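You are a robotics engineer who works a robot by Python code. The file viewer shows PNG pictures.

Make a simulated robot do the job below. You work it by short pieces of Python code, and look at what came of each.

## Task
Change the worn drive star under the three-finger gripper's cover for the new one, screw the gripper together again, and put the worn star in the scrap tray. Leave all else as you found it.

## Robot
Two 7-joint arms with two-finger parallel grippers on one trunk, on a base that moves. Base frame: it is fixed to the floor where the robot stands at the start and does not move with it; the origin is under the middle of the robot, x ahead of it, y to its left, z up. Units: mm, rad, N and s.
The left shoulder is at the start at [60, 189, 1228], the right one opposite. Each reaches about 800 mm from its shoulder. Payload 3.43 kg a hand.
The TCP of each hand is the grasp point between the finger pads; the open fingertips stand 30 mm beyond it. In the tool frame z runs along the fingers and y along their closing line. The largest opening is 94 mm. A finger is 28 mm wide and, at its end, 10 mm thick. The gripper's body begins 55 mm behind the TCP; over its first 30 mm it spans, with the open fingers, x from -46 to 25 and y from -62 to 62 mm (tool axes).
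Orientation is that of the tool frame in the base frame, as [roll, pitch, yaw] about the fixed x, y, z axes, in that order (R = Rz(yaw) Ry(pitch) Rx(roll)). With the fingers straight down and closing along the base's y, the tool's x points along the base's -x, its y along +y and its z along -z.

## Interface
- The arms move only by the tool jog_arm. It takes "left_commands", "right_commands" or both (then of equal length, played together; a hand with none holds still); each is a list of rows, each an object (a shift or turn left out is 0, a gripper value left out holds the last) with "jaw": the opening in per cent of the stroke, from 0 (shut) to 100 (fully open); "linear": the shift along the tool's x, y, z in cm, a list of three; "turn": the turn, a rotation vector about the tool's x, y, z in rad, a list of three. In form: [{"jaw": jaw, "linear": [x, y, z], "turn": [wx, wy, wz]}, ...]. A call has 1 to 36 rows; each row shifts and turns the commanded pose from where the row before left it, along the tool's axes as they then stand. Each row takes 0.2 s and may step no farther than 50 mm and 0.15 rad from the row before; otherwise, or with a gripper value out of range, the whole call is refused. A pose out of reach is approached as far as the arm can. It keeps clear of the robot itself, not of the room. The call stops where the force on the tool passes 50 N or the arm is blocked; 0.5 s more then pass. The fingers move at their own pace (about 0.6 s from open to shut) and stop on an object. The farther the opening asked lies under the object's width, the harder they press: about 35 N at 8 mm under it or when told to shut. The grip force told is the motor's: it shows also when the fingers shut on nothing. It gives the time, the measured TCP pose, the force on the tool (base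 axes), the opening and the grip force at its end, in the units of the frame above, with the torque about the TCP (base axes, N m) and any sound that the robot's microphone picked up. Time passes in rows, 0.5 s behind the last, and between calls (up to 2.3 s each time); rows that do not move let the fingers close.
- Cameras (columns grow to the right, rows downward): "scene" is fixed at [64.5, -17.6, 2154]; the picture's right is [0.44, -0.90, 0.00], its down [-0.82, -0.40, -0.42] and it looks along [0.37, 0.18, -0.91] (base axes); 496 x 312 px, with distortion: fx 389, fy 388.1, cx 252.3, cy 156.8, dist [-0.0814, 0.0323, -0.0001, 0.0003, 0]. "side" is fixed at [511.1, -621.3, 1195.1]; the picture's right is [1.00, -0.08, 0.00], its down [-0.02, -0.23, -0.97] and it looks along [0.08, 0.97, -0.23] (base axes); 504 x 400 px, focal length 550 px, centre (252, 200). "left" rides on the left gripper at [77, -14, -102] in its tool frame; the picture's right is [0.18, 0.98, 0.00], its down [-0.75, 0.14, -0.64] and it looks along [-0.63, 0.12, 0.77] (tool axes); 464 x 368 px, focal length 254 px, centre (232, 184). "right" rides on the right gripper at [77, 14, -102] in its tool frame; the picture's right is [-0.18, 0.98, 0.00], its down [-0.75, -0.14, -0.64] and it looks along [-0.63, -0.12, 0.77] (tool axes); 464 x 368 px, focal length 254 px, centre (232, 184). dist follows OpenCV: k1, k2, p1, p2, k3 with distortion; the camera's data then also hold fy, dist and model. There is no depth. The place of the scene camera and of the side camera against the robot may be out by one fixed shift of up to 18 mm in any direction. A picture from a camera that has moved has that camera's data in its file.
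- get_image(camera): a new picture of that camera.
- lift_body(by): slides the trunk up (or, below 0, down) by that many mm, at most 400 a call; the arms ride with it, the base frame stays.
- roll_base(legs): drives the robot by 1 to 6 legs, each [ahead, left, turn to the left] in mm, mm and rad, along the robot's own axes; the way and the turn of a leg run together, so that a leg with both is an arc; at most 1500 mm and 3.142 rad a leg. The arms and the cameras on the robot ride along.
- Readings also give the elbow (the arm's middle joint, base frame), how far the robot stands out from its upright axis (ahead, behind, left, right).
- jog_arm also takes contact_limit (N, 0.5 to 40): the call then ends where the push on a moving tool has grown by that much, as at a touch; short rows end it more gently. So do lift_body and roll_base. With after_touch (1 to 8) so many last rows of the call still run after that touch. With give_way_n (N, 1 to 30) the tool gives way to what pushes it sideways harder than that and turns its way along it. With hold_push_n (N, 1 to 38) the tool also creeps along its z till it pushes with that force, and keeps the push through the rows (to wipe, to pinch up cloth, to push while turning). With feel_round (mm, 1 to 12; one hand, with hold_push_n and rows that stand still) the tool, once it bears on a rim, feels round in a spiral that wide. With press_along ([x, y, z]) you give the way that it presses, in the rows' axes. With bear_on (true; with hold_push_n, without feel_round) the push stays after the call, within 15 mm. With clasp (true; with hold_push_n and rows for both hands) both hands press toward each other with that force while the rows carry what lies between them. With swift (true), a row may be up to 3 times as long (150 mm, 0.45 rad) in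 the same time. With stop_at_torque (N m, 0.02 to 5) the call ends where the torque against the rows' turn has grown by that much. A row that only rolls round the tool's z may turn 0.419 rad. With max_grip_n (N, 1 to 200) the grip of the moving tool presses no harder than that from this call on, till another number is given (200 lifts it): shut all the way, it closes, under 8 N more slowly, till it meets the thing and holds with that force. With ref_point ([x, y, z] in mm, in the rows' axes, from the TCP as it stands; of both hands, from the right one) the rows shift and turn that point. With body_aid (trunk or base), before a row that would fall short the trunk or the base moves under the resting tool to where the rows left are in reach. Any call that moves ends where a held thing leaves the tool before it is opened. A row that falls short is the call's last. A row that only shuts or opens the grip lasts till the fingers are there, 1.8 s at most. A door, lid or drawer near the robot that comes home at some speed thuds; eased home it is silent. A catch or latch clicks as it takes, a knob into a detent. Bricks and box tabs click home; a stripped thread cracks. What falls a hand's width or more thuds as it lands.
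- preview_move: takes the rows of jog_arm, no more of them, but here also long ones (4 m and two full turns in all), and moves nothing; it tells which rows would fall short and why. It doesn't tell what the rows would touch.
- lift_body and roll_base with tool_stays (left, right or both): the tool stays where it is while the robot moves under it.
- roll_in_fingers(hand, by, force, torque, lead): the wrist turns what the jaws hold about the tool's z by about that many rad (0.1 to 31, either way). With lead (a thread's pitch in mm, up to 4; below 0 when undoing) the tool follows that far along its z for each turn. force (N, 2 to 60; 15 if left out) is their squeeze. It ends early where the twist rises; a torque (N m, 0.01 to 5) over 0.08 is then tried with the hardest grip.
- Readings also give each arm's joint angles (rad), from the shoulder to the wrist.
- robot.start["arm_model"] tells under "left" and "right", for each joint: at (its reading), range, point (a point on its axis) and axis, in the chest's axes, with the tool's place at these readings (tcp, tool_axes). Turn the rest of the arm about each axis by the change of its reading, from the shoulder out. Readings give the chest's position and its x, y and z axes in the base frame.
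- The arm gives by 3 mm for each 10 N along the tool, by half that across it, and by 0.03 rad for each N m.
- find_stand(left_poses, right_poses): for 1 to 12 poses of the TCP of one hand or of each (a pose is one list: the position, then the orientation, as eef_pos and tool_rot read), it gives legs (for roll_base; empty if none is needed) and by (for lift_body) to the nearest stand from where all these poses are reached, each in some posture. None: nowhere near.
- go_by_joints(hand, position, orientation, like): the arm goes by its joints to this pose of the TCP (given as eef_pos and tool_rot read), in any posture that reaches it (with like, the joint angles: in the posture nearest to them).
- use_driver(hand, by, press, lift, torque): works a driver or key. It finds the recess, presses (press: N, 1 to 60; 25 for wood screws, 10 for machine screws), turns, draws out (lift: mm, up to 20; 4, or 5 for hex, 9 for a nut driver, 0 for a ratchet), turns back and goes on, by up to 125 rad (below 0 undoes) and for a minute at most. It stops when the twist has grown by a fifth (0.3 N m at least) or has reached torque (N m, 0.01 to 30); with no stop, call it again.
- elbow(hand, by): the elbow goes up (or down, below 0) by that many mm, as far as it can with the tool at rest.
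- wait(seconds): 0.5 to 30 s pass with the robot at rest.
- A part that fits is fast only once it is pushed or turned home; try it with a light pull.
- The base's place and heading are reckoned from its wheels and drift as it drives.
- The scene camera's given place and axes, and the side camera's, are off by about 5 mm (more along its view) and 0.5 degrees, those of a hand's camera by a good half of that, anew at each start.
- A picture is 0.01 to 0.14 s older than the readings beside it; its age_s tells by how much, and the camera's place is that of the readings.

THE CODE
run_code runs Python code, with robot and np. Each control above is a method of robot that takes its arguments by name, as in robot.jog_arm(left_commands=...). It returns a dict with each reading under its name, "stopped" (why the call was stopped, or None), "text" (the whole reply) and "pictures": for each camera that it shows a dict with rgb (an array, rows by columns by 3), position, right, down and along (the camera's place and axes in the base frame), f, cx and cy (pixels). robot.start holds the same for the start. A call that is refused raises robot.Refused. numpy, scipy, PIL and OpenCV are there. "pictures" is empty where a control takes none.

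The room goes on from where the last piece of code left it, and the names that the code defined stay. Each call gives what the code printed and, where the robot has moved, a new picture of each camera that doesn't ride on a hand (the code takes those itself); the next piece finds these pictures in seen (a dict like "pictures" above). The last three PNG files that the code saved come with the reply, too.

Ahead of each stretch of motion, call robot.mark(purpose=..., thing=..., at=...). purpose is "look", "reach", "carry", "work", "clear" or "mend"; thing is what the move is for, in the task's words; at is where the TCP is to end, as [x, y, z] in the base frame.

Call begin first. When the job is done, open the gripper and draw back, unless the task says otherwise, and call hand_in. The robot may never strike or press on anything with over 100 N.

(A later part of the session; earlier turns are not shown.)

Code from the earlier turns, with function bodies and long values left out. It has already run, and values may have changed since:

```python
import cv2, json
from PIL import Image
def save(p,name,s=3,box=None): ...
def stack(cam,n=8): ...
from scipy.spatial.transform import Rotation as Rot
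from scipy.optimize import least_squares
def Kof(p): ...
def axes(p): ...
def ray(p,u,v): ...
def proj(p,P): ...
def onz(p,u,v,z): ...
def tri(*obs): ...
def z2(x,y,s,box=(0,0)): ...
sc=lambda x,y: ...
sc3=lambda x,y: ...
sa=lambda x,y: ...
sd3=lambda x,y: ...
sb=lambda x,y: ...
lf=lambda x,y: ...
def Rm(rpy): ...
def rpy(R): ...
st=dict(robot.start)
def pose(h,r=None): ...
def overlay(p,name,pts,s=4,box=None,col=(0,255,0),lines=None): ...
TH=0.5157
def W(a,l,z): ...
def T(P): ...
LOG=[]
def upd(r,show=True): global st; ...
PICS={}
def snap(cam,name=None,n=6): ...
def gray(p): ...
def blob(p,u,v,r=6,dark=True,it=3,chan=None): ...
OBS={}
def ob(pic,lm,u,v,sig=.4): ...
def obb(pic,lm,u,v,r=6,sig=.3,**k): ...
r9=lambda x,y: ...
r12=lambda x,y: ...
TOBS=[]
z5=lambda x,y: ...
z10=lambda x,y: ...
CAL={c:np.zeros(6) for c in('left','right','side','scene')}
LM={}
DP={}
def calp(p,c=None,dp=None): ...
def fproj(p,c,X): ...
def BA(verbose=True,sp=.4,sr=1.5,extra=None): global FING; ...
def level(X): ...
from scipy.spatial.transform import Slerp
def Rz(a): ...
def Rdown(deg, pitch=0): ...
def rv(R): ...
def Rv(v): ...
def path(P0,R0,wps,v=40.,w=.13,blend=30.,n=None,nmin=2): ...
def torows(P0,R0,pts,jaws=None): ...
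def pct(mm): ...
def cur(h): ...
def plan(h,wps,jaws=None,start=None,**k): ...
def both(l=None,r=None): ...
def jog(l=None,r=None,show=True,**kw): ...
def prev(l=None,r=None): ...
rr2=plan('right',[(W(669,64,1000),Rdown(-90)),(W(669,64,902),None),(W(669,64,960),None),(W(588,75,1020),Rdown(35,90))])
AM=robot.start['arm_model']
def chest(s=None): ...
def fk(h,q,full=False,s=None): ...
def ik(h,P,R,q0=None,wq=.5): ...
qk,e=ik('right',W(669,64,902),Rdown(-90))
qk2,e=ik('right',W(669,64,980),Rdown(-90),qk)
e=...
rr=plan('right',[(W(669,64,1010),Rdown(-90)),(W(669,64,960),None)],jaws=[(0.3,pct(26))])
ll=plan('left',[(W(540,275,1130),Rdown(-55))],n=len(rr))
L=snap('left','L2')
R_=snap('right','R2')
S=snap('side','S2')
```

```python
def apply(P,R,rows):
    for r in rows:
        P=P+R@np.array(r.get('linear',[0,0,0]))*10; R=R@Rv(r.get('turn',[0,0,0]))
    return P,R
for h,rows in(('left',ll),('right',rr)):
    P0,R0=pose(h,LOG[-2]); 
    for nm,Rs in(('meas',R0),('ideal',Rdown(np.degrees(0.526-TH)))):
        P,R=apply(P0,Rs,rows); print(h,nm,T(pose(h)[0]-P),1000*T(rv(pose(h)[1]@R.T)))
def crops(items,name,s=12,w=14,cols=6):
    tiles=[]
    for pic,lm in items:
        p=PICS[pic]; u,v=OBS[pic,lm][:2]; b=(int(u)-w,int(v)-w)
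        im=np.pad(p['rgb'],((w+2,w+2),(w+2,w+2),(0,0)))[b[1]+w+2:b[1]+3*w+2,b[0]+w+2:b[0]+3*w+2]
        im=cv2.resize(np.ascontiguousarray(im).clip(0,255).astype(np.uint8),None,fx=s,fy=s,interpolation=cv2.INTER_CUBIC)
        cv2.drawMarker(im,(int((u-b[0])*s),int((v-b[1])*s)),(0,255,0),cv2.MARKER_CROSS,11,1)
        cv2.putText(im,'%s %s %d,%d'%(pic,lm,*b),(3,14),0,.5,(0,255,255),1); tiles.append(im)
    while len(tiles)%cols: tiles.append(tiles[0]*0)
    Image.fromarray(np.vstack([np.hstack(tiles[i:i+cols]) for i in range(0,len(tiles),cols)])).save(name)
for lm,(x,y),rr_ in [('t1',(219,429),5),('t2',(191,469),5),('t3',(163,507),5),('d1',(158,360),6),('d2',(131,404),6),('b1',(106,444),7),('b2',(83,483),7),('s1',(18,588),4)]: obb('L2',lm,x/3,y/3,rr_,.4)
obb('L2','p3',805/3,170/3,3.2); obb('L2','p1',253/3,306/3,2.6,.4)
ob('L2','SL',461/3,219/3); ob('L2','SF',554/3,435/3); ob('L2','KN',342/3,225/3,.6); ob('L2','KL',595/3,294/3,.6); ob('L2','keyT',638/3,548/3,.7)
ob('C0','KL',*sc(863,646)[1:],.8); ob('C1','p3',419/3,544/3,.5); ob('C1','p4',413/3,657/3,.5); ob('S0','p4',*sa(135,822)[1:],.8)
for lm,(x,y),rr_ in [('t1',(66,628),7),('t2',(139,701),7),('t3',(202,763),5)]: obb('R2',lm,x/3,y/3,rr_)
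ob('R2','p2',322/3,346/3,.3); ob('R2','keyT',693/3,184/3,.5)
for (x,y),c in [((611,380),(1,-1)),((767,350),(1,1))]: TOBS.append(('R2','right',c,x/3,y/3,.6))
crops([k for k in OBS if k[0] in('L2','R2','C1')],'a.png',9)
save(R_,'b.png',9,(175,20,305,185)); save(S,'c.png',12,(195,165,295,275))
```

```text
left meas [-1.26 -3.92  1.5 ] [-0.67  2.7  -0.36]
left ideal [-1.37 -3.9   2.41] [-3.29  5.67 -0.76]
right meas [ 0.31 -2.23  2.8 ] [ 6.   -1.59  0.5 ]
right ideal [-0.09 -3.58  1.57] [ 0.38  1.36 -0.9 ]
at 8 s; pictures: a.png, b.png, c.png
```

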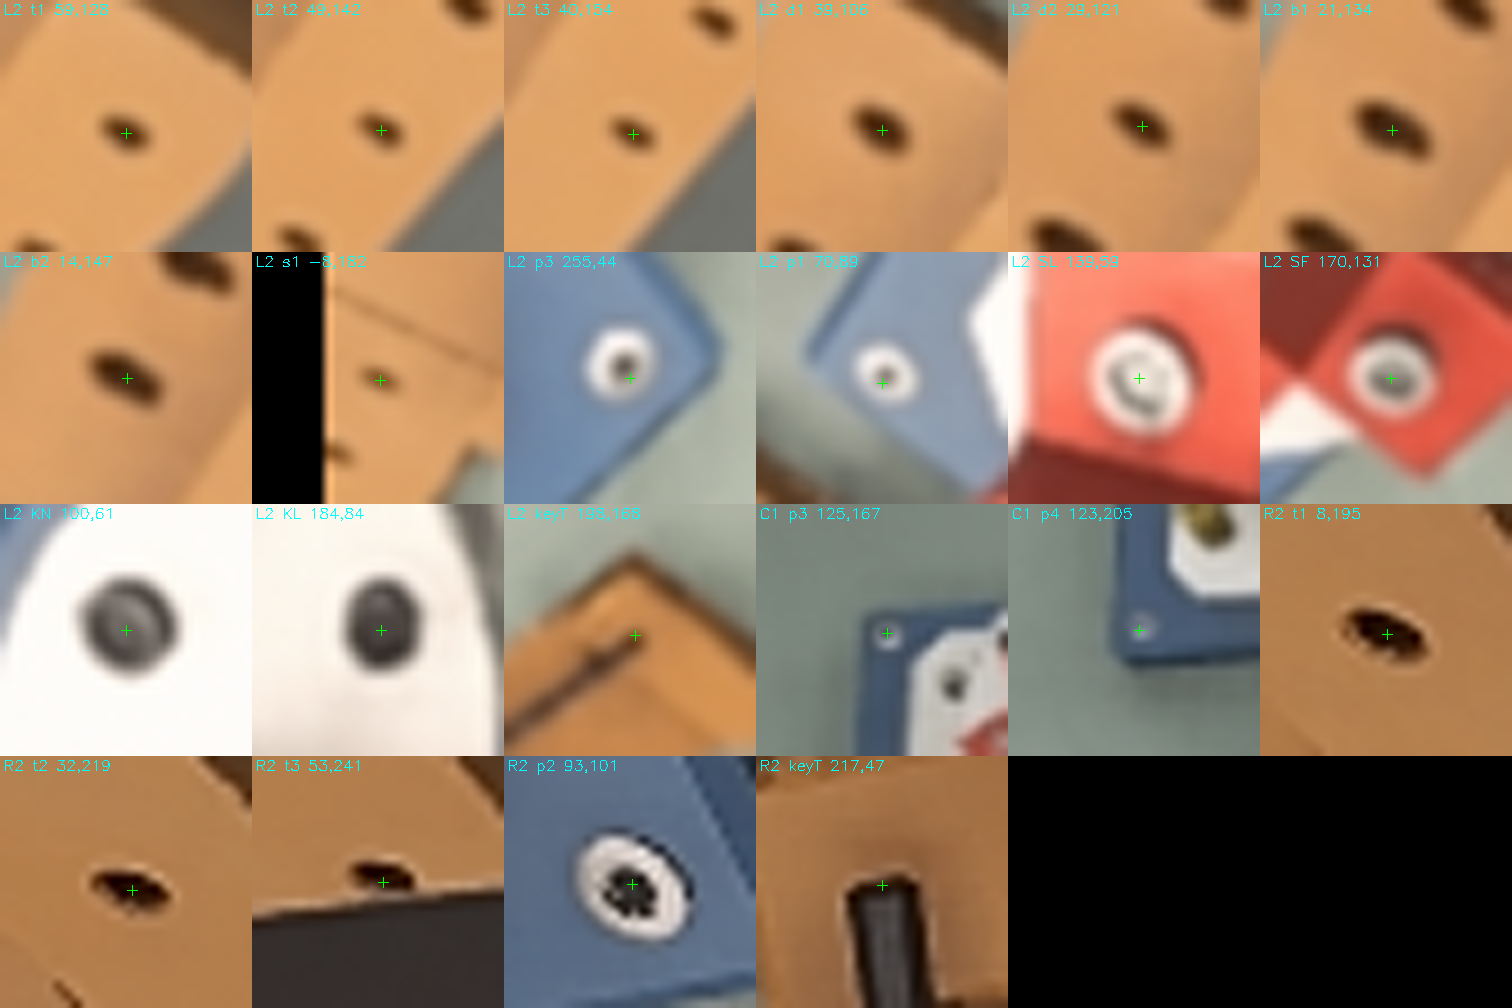

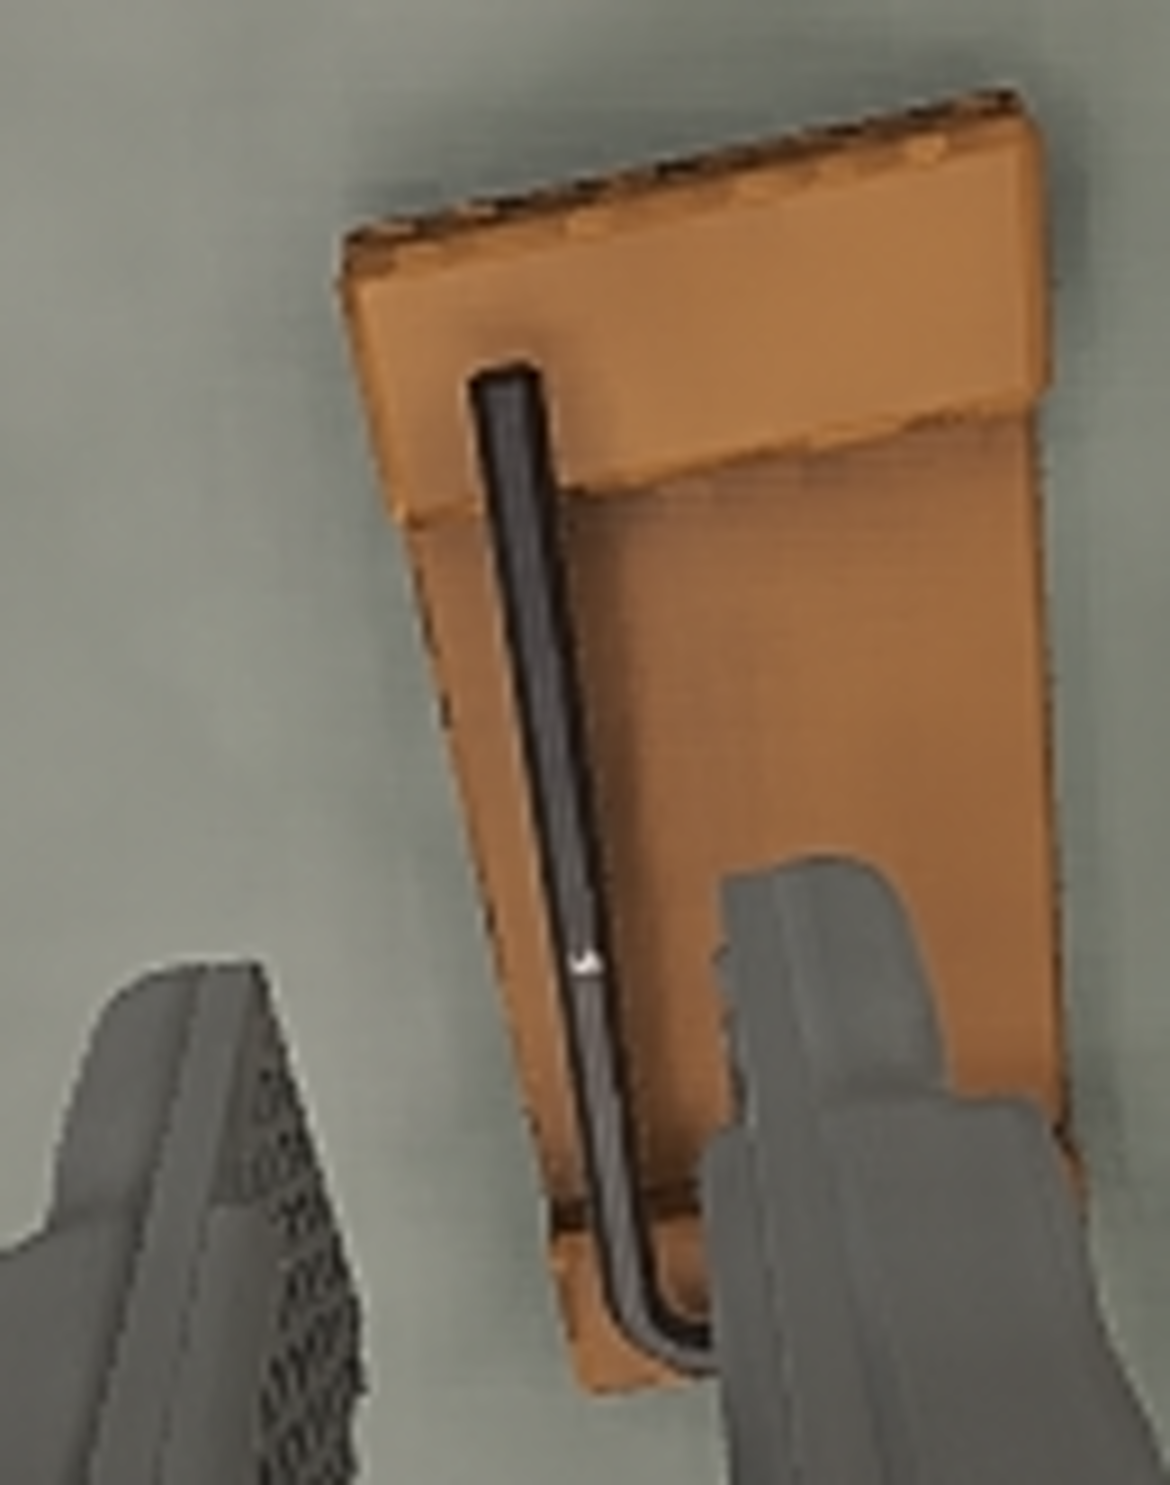

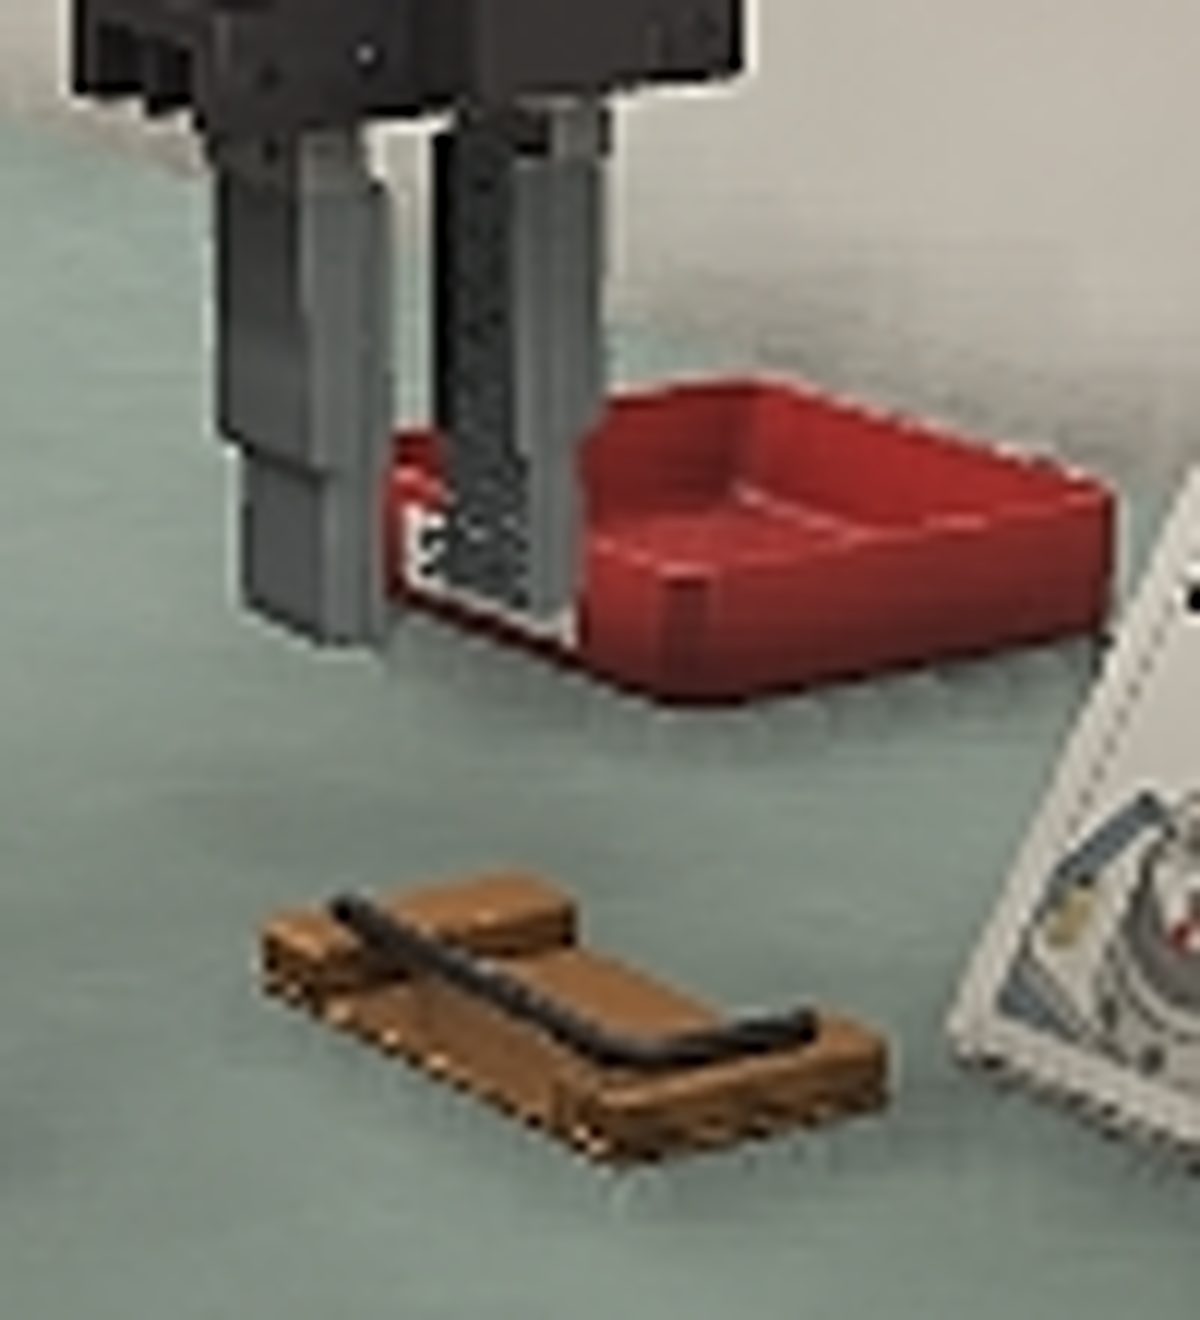

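```python
def fix(pic,lm,x,y,b,s=9,sig=None):
    ob(pic,lm,b[0]+x/s,b[1]+y/s,sig or OBS.get((pic,lm),(0,0,.4))[2])
fix('L2','p3',622-504,366-252,(255,44)); fix('L2','p1',885-756,375-252,(70,89)); fix('L2','SL',1142-1008,382-252,(139,59),sig=.3); fix('L2','SF',1392-1260,376-252,(170,131),sig=.3)
fix('L2','KN',123,631-504,(100,61)); fix('L2','keyT',640-504,643-504,(198,168)); fix('R2','p2',630-504,889-756,(93,101)); OBS['R2','t3']=(OBS['R2','t3'][0],OBS['R2','t3'][1]+.3,.7)
fix('C1','p3',888-756,635-504,(125,167)); fix('C1','p4',1141-1008,628-504,(123,205))
q9=lambda x,y:z2(x,y,9,(175,20)); s12=lambda x,y:z2(x,y,12,(195,165))
ob('R2','keyB',*q9(628,1370),1.); ob('S2','keyT',*s12(342,906),.5)
del OBS['S0','keyT']
TOBS.append(('S2','right',(-1,-1),*s12(385,644),.7))
BA(extra=level)
for k in('chest position','robot x, y, heading','chest axes'): print(k,[l.get(k) for l in LOG])
zk=LM['keyT'][2]; p=calp(R_,CAL['right']+DP['R2'])
for nm,xy,dz in [('tip',(504,375),0),('k1',(520,500),0),('mark',(587,962),2.5),('k2',(613,1170),0),('k3',(625,1260),0),('blockedge1',(400,520),-2.5),('blockedge2',(1035,405),-2.5),('blockout1',(358,285),-2.5),('blockout2',(1020,135),-2.5),('far1',(555,1235),-2.5),('far2',(590,1392),-2.5)]:
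    print(nm,T(onz(p,*q9(*xy),zk+dz)))
```

```text
C0 rms 0.27 {} 
C1 rms 0.19 {} 
L2 rms 0.12 {} [ 0.2   0.19  0.05  0.63 -0.93  0.03]
R1 rms 0.18 {} [-0.28 -0.    0.16  0.53  0.67  0.18]
R2 rms 0.22 {} [-0.24 -0.18 -0.06 -0.76  0.82 -0.32]
S0 rms 0.27 {} 
S2 rms 0.23 {} 
  tip R1 (-1, -1) [0.63 1.37]
left [-2.61  1.18  0.76  2.89 -3.66 -0.63] +- [0.55 0.68 1.16 3.17 2.62 2.71]
right [ 0.01 -1.7   6.89  1.22  4.8  -0.61] +- [0.49 0.63 0.98 3.03 2.58 2.32]
side [ 6.12 -3.87 -9.28 -5.32  6.32 -2.64] +- [2.46 2.39 2.94 2.68 2.49 2.76]
scene [  6.53  -6.88  -6.79  -7.82 -10.02   0.93] +- [8.47 8.11 3.77 6.13 6.21 2.76]
fing [13.83 47.76 29.86]
KL [530.92 228.44 974.77] +- [0.9  0.82 1.25]
KN [458.41 186.35 974.76] +- [0.78 0.9  1.21]
KR [531.13 143.22 974.79] +- [0.88 1.4  1.23]
SF [551.08 185.7  994.38] +- [0.66 0.6  1.01]
SL [484.67 224.19 994.48] +- [0.65 0.64 1.05]
SR [485.5  148.07 994.46] +- [0.65 0.9  1.05]
b1 [418.07 -65.26 874.12] +- [0.77 0.81 1.02]
b2 [ 418.12 -101.46  874.06] +- [0.8  0.86 1.03]
d1 [417.81   6.74 874.19] +- [0.75 0.76 1.01]
d2 [418.14 -29.43 874.14] +- [0.76 0.78 1.02]
keyB [667.08  -0.87 876.4 ] +- [0.9  1.02 1.32]
keyS [701.53  -1.9  876.35] +- [1.22 1.5  1.33]
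keyT [672.28  91.51 876.34] +- [0.59 0.63 1.31]
p1 [439.44  73.36 881.95] +- [0.74 0.76 1.01]
p2 [575.39  73.35 881.91] +- [0.62 0.65 1.03]
p3 [574.92 298.19 881.94] +- [0.95 0.82 1.06]
p4 [437.85 298.3  881.94] +- [1.54 2.01 1.06]
s1 [ 418.17 -218.64  874.25] +- [0.94 1.09 1.06]
s2 [ 418.45 -250.86  874.29] +- [1.   1.17 1.06]
s3 [ 418.39 -282.7   874.27] +- [1.05 1.25 1.06]
star [ 608.2  -342.89  889.22] +- [1.31 1.33 1.32]
t1 [458.     6.33 892.15] +- [0.68 0.7  0.92]
t2 [457.98 -29.53 892.2 ] +- [0.67 0.72 0.94]
t3 [457.92 -65.52 892.24] +- [0.7  0.77 0.95]
chest position [[1.9, 1.8, 1326.0], [59.4, 176.9, 1325.7], [60.3, 176.1, 1326.9]]
robot x, y, heading [[-1.4, -1.0, -0.003], [55.6, 174.9, 0.526], [55.7, 174.8, 0.526]]
chest axes [[[1.0, 0.0, -0.0016], [0.0, 1.0, -0.0012], [0.0016, 0.0012, 1.0]], [[0.8651, 0.5015, -0.0018], [-0.5015, 0.8651, -0.002], [0.0006, 0.0026, 1.0]], [[0.8652, 0.5014, -0.0021], [-0.5014, 0.8652, -0.0002], [0.0017, 0.0013, 1.0]]]
tip [672.31  91.32 876.34]
k1 [671.82  82.39 876.34]
mark [670.53  44.61 878.84]
k2 [669.19  22.04 876.34]
k3 [668.7   11.89 876.34]
blockedge1 [662.22  81.94 873.84]
blockedge2 [711.17  81.15 873.84]
blockout1 [662.83  98.73 873.84]
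blockout2 [710.95  99.33 873.84]
far1 [662.35  14.31 873.84]
far2 [662.48  -5.07 873.84]
at 8 s; pictures: none, as the robot has not moved
```

```python
RELS={'left':[],'right':[]}
for k,p in PICS.items():
    if 'rel' in p: RELS[p['cam']].append(p['rel'])
def meanrel(h):
    m=np.diag([1,-1,1.]); o='left' if h=='right' else 'right'
    ps=[r[0] for r in RELS[h]]+[m@r[0] for r in RELS[o]]*0
    A=np.mean([r[1] for r in RELS[h]],0); U,_,Vt=np.linalg.svd(A); return np.mean(ps,0),U@Vt
def tool_of(p):
    rp,rA=meanrel(p['cam']); P,A=p['given']; R=A.T@rA; return P-R@rp,R
_snap=snap
def snap(cam,name=None,n=5):
    p=_snap(cam,name,n)
    if 'rel' in p and not any(np.allclose(p['rel'][0],r[0]) for r in RELS[cam]): RELS[cam].append(p['rel'])
    return p
def cur(h): return tool_of(snap(h,n=1))
def showcur(h):
    P,R=cur(h); print(h,'cam-derived',T(P),'z',(1000*T(R[:,2])[:2]).round(1),'psi %.2f'%np.degrees(np.arctan2(*(-T(R[:,0]))[[1,0]])))
    return P,R
KEYPOSE=(W(671.2,64.5,901),Rdown(-92.6))
rr=plan('right',[(W(671.2,64.5,925),KEYPOSE[1]),KEYPOSE],v=18,jaws=[(0,pct(20))])
jog(None,rr); showcur('right')
R_=snap('right','R3'); save(R_,'a.png',5,(130,30,330,250))
```

```text
t 9.9 stopped: None
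  extra {"right joints allow a turn about the tool's z of": [1.047, -4.887]}
  left T [ 538.88  271.11 1131.4 ] z [-0.003, -0.001, -1.0] x [-0.573, 0.819, 0.001] F [ 0.31 -0.06  0.1 ] M [ 0.02 -0.02  0.02] op 93.8 gf 0.1 q [-0.127, 0.445, 0.267, 1.991, 0.003, 0.44, -0.845]
  right T [668.95  64.39 899.8 ] z [0.001, -0.004, -1.0] x [0.04, 0.999, -0.004] F [-0.26  0.15 -0.3 ] M [ 0.01  0.02 -0.03] op 20.1 gf 0.0 q [-0.262, 1.316, 0.382, 0.853, -0.009, 0.586, 1.89]
right cam-derived [668.41  62.97 899.41] z [-0.3 -6.9] psi -92.31
at 10 s; pictures: scene, side, a.png
```

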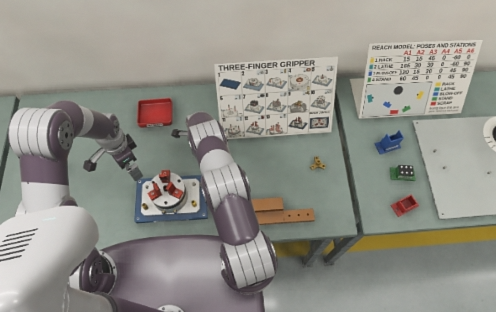

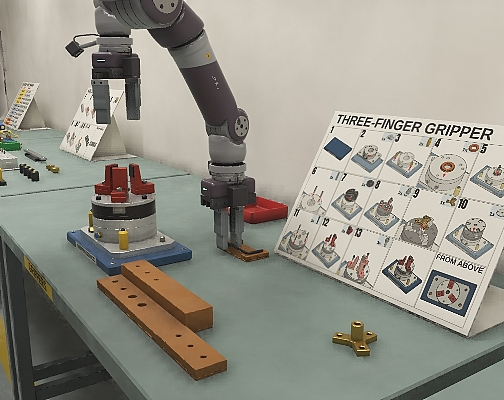

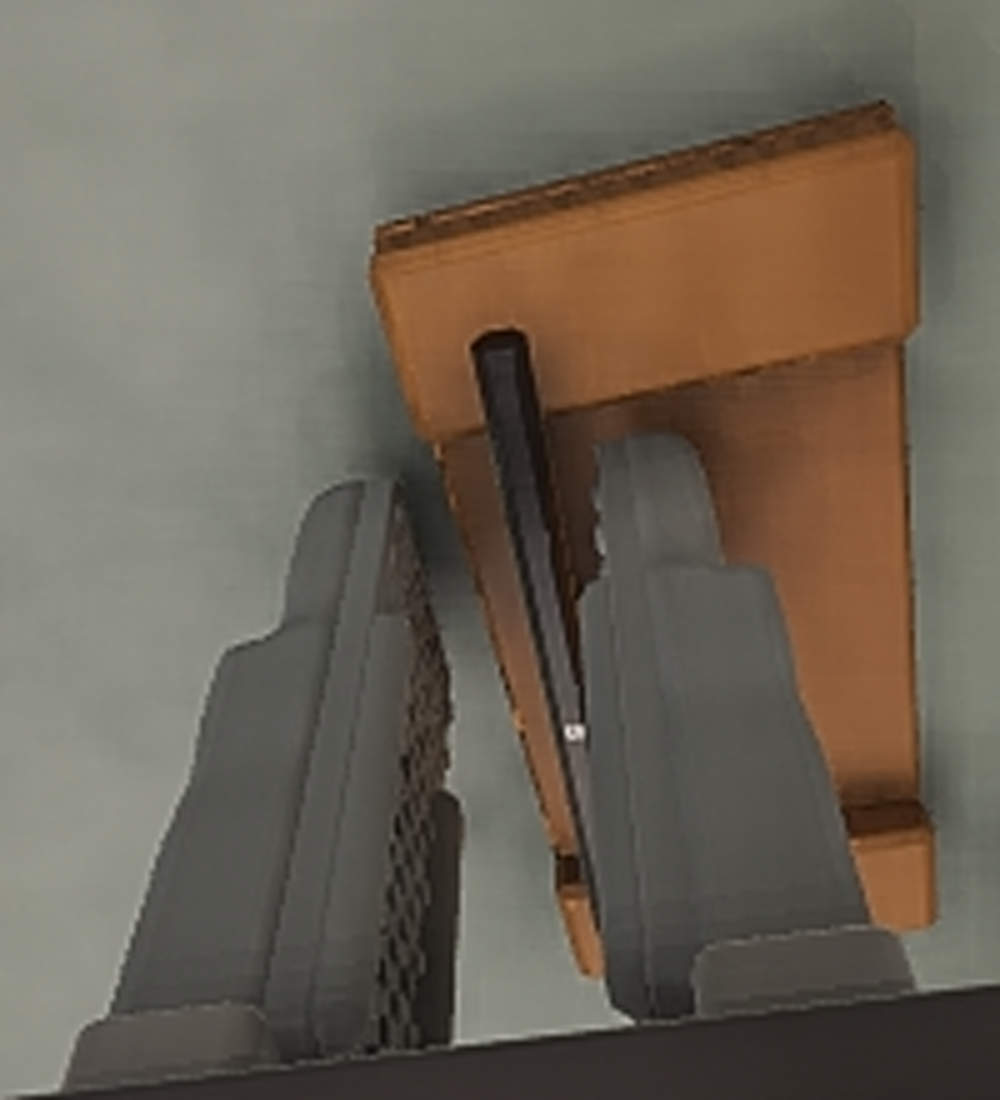

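```python
# track the commanded pose: anchor = mean of (measured - commanded) since the last stop
TRK={}
def anchor(h):
    P,R=cur(h); TRK[h]={'cmd':(P,R),'hist':[(P,R)]}
def track(h,rows):
    t=TRK[h]; t['hist']=[apply(P,R,rows) for P,R in t['hist']][-5:]+[cur(h)]
    Ps=np.array([x[0] for x in t['hist']]); Rs=Rot.from_matrix(np.array([x[1] for x in t['hist']]))
    t['cmd']=(Ps.mean(0),Rs.mean().as_matrix())
anchor('left')
TRK['right']={'hist':[tool_of(PICS['R2'])]}; track('right',rr)
def plan(h,wps,jaws=None,start=None,**k):
    P,R=start or TRK[h]['cmd']; pts=path(P,R,wps,**k); return torows(P,R,pts,jaws)
def jog(l=None,r=None,show=True,**kw):
    res=robot.jog_arm(**both(l,r),**kw); upd(res,False)
    print('t',res['t'],'stopped:',res['stopped'],{k:v for k,v in res.items() if k not in robot.start and 'joints allow' not in k})
    odd=res['stopped'] or any(k in kw for k in('hold_push_n','give_way_n','feel_round','ref_point'))
    for h,rows in(('left',l),('right',r)):
        if rows:
            anchor(h) if odd else track(h,rows)
            if show: rep(h)
    return res
def rep(h):
    P,R=cur(h); c=TRK[h]['cmd']
    print(' ',h,T(P),'tilt',(1000*T(R[:,2])[:2]).round(0),'psi %.1f'%np.degrees(np.arctan2(*(-T(R[:,0]))[[1,0]])),'| -cmd',T(P-c[0]).round(1),'| F',T(st[h+'_contact_force']).round(1),'M',T(st[h+'_wrist_torque']),'op',st[h+'_opening'],'gf',st[h+'_finger_force'],'q',st[h+'_joint angles'])
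def hold(j=None,n=1): return [({'linear':[0,0,0]} if j is None else {'linear':[0,0,0],'jaw':float(j)}) for _ in range(n)]
rep('right')
rr=plan('right',[(W(671.7,64.5,901),Rdown(-92.6))],n=1,jaws=[(0,0)])+hold(0,3)
jog(None,rr)
KEYGRIP=cur('right')
robot.mark(purpose='carry',thing='hex key',at=W(665,64,960).tolist())
jog(None,plan('right',[(W(671,64.5,925),None),(W(662,64.5,965),None)],v=25))
R_=snap('right','R4'); save(R_,'a.png',5,(130,30,330,250)); S=snap('side'); save(S,'b.png',10,(190,150,300,275))
```

```text
right [668.41  62.97 899.41] tilt [-0. -7.] psi -92.3 | -cmd [-1.5 -1.2 -0.9] | F [-0.3  0.1 -0.3] M [ 0.01  0.02 -0.03] op 20.1 gf 0.0 q [-0.262, 1.316, 0.382, 0.853, -0.009, 0.586, 1.89]
t 10.9 stopped: None {'left_mean force': [-0.34, 0.2, -0.31], 'right_mean force': [-0.11, 0.17, -0.08]}
  right [670.92  64.04 901.57] tilt [-1.  4.] psi -92.6 | -cmd [-0.5 -0.3  0.4] | F [ 0.2 -0.7 -0.4] M [ 0.   -0.04  0.  ] op 4.3 gf 35.0 q [-0.258, 1.321, 0.379, 0.848, 0.005, 0.592, 1.88]
t 13.0 stopped: None {}
  right [659.47  64.03 965.34] tilt [-1.  2.] psi -92.6 | -cmd [-1.9 -0.4  0.3] | F [-0.7 -0.1  0. ] M [0.02 0.01 0.02] op 4.3 gf 34.4 q [-0.265, 1.061, 0.452, 1.047, 0.005, 0.579, 1.887]
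at 13 s; pictures: scene, side, a.png, b.png
```

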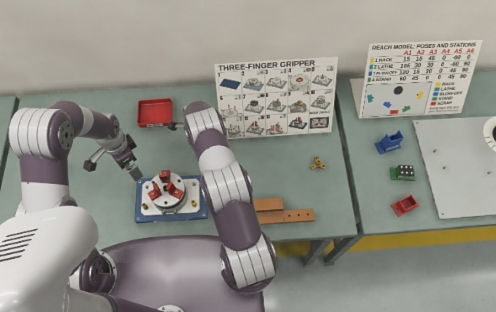

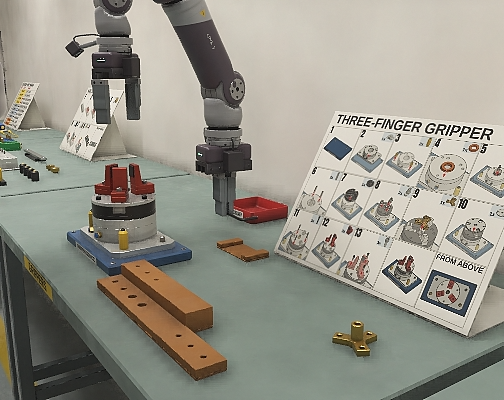

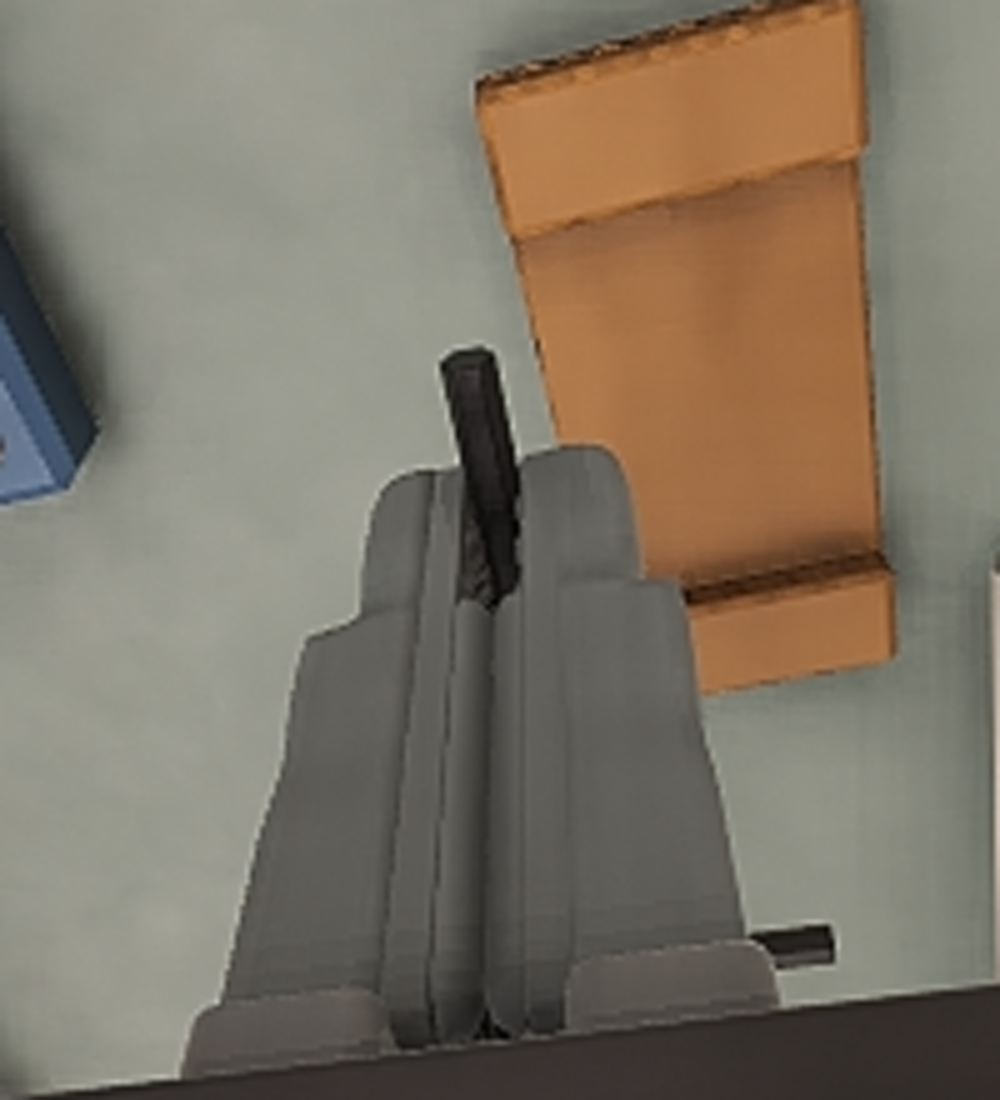

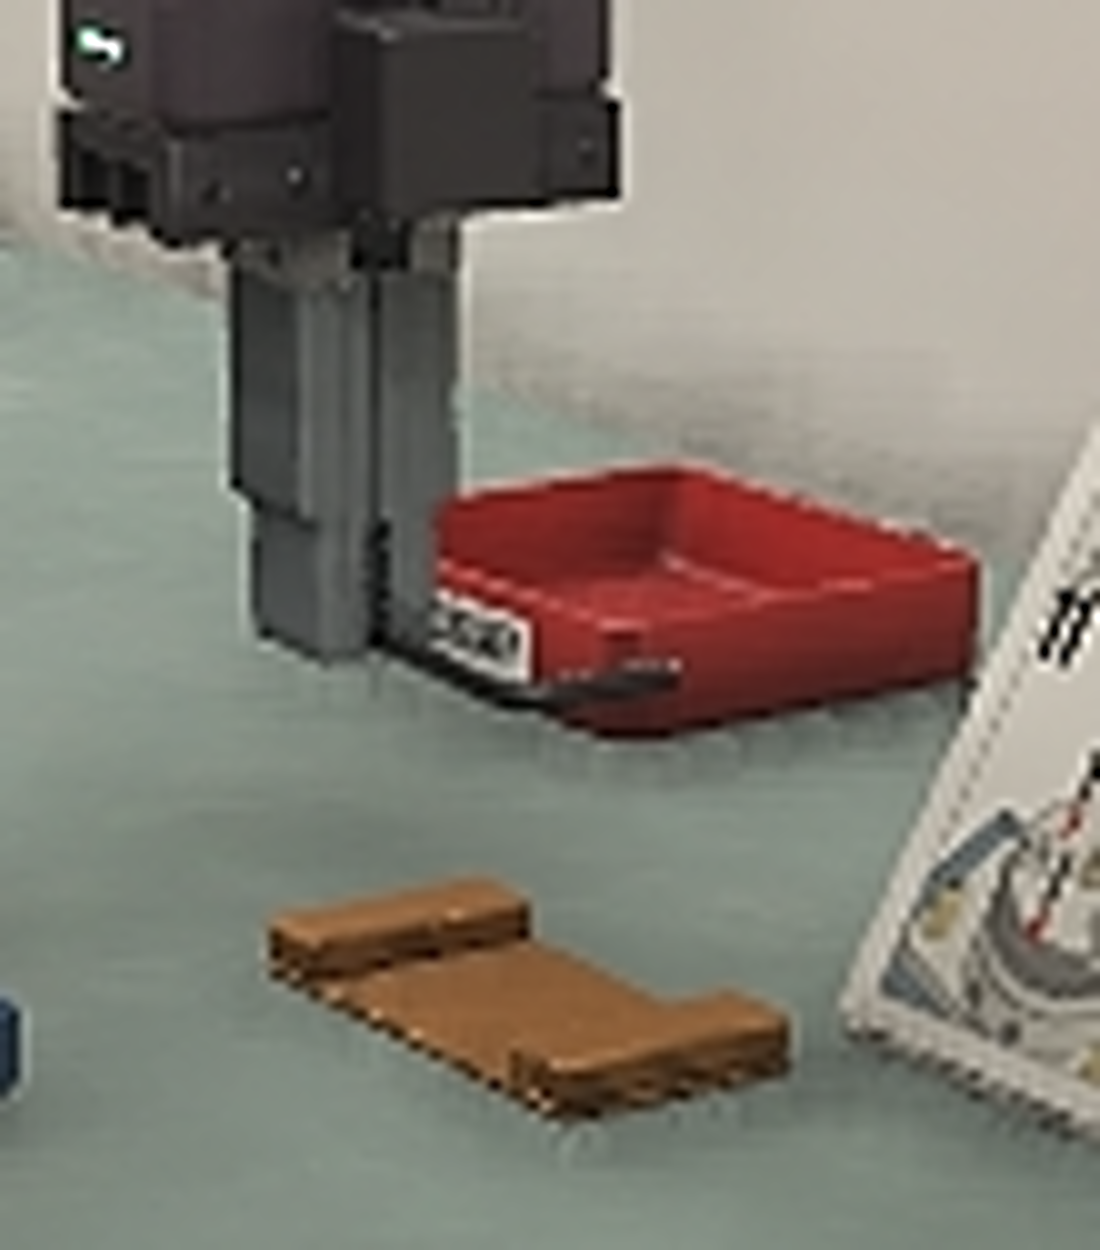

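```python
def toolcam(p):   # the picture's calibrated camera, in the tool frame
    q=calp(p); P,R=tool_of(p); o=dict(q); o['position']=R.T@(q['position']-P)
    o['right'],o['down'],o['along']=axes(q)@R; return o
def onplane(p,u,v,n,d):
    o,r=ray(p,u,v); n=np.array(n,float); return o+r*(d-n@o)/(n@r)
tc=toolcam(R_); f5=lambda x,y:z2(x,y,5,(130,30))
print('ridge end',onplane(tc,*f5(472,600),[1,0,0],13),'ridge back',onplane(tc,*f5(460,1040),[1,0,0],13),'tip',onplane(tc,*f5(467,356),[0,1,0],0),onplane(tc,*f5(467,356),[0,0,1],25.2),'short end',onplane(tc,*f5(833,944),[0,0,1],25.2))
HD=35; hv=np.array([np.cos(np.radians(HD)),np.sin(np.radians(HD)),0])
KH=np.array([620,85,1025.])
HA=(W(*(KH-25.2*hv)),Rdown(HD,90))
def jpath(h,P,R,q1=None,N=None,via=None):
    q0,_=ik(h,*TRK[h]['cmd']); q1,e=ik(h,P,R,q1 if q1 is not None else q0); print(q0,q1,e)
    out=[]
    for s in np.linspace(0,1,13)[1:]:
        out.append(fk(h,q0+s*(q1-q0)))
    return out,q0,q1
wp,q0,q1=jpath('right',*HA,q1=[-.1,1.1,.8,1.4,-.5,-1.8,-.15])
for P,R in wp: print(T(P).round(0),'cam',T(P+R@[88,14,-114]).round(0),'keyS',T(P+R@[-65,33,25]).round(0))
rr=plan('right',wp,v=35,w=.125,blend=10)
HB=(W(KH[0],KH[1],KH[2]+65.3+10+45),Rdown(HD-90))
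ll=plan('left',[HB],n=len(rr),jaws=[(.2,pct(24))])
prev(ll,rr)
print(ik('left',*HB))
```

```text
ridge end [13.   -2.19  2.86] ridge back [ 13.    -1.56 -46.81] tip [28.09  0.   21.39] [26.6  -0.43 25.2 ] short end [-65.36  32.25  25.2 ]
[-0.27  1.08  0.44  1.03  0.    0.59  1.89] [-0.07  1.15  0.85  1.42 -0.55 -1.81 -0.15] 0.00011954673388001032
[674.  56. 947.] cam [ 660.  143. 1062.] keyS [719.  -3. 927.]
[684.  50. 934.] cam [ 639.  133. 1044.] keyS [742.   1. 920.]
[691.  48. 924.] cam [ 617.  120. 1025.] keyS [759.  11. 921.]
[695.  48. 920.] cam [ 595.  107. 1006.] keyS [768.  25. 926.]
[695.  50. 919.] cam [575.  92. 988.] keyS [769.  41. 937.]
[691.  55. 923.] cam [557.  77. 971.] keyS [763.  59. 952.]
[684.  61. 930.] cam [541.  63. 955.] keyS [748.  76. 970.]
[673.  66. 942.] cam [529.  51. 943.] keyS [727.  91. 991.]
[658.  71. 958.] cam [519.  40. 935.] keyS [ 700.  103. 1014.]
[641.  74. 977.] cam [511.  31. 931.] keyS [ 669.  111. 1039.]
[ 621.   74. 1000.] cam [504.  24. 931.] keyS [ 635.  114. 1064.]
[ 599.   71. 1025.] cam [498.  17. 937.] keyS [ 601.  112. 1090.]
23 23 every row is in reach
(array([-0.5 ,  0.81,  0.07,  1.44,  0.  ,  0.82, -0.47]), 0.0019812859859828554)
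at 13 s; pictures: scene, side
```

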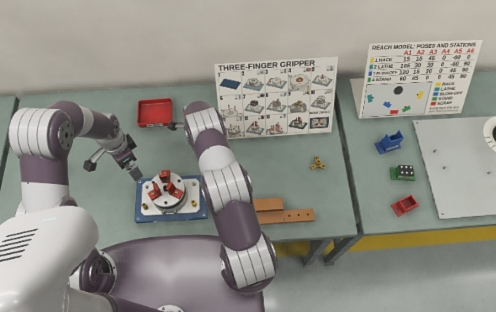

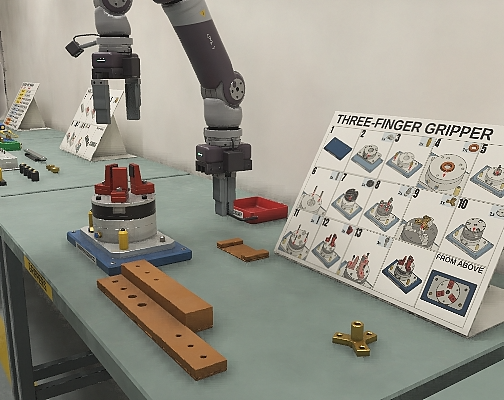

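```python
def bowed(h,q0,q1,bump,n=14):
    return [fk(h,q0+s*(q1-q0)+np.array(bump)*np.sin(np.pi*s)) for s in np.linspace(0,1,n+1)[1:]]
HBUMP=[0,-.32,.12,.22,0,0,0]
wp=bowed('right',q0,q1,HBUMP)
for P,R in wp: print(T(P).round(0),'cam',T(P+R@[88,14,-114]).round(0),'keyS',T(P+R@[-65,33,25]).round(0),'wrist',T(P+R@[0,0,-205]).round(0))
rr=plan('right',wp,v=35,w=.125,blend=10)
ll=hold(None,11)+plan('left',[HB],n=len(rr)-11+2,jaws=[(0,pct(24))])
prev(ll,rr)
```

```text
[666.  55. 965.] cam [ 658.  143. 1080.] keyS [709.  -5. 944.] wrist [ 645.   53. 1169.]
[669.  49. 968.] cam [ 634.  133. 1080.] keyS [724.  -3. 952.] wrist [ 627.   42. 1168.]
[671.  44. 972.] cam [ 609.  122. 1077.] keyS [734.   2. 963.] wrist [ 608.   31. 1166.]
[670.  42. 976.] cam [ 586.  110. 1072.] keyS [741.  11. 976.] wrist [ 589.   21. 1163.]
[669.  43. 981.] cam [ 564.   97. 1064.] keyS [743.  24. 990.] wrist [ 571.   11. 1158.]
[667.  46. 986.] cam [ 545.   84. 1054.] keyS [ 742.   38. 1004.] wrist [ 554.    3. 1151.]
[664.  50. 991.] cam [ 530.   72. 1041.] keyS [ 736.   54. 1019.] wrist [ 537.   -5. 1142.]
[660.  55. 995.] cam [ 519.   61. 1026.] keyS [ 726.   70. 1032.] wrist [ 522.  -13. 1130.]
[ 655.   61. 1000.] cam [ 511.   51. 1010.] keyS [ 713.   84. 1045.] wrist [ 507.  -19. 1117.]
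[ 649.   67. 1004.] cam [507.  42. 994.] keyS [ 697.   97. 1057.] wrist [ 493.  -26. 1101.]
[ 640.   71. 1009.] cam [504.  35. 977.] keyS [ 677.  106. 1067.] wrist [ 479.  -31. 1083.]
[ 629.   74. 1014.] cam [502.  28. 961.] keyS [ 654.  112. 1076.] wrist [ 464.  -37. 1064.]
[ 616.   74. 1019.] cam [501.  22. 948.] keyS [ 629.  114. 1083.] wrist [ 449.  -42. 1044.]
[ 599.   71. 1025.] cam [498.  17. 937.] keyS [ 601.  112. 1090.] wrist [ 431.  -47. 1025.]
25 23 every row is in reach
at 13 s; pictures: scene, side
```

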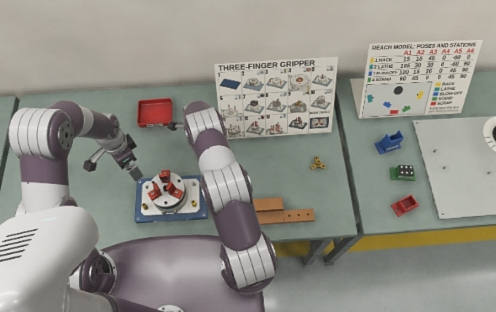

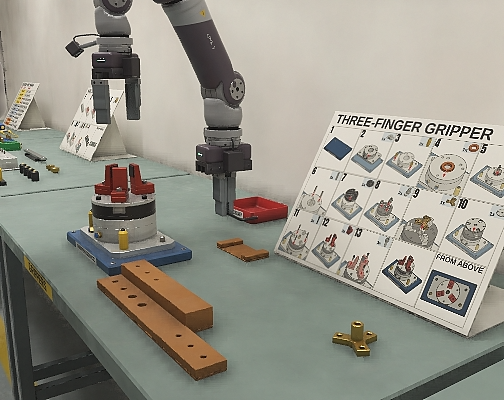

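```python
robot.mark(purpose='carry',thing='hex key (to the hand-over)',at=HA[0].tolist())
HO_WP=wp; HO_START=TRK['right']['cmd']
jog(ll,rr)
L=snap('left','L3'); R_=snap('right','R5'); S=snap('side','S3')
save(L,'a.png',3); save(R_,'b.png',3); save(S,'c.png',6,(100,0,300,250))
```

```text
t 18.6 stopped: None {}
  left [ 620.16   86.5  1143.99] tilt [2. 1.] psi -55.0 | -cmd [ 0.1  0.7 -0.7] | F [ 0.   0.1 -0.1] M [-0.04  0.01  0.  ] op 24.4 gf 0.1 q [-0.497, 0.806, 0.101, 1.436, -0.003, 0.796, -0.469]
  right [ 598.53   72.2  1022.89] tilt [823. 569.] psi -167.3 | -cmd [-0.7  1.3 -1.7] | F [-0.2  0.2 -0.2] M [-0.01 -0.    0.02] op 4.3 gf 35.4 q [-0.084, 0.944, 1.346, 0.958, -0.515, -1.665, -0.054]
at 19 s; pictures: scene, side, a.png, b.png, c.png
```

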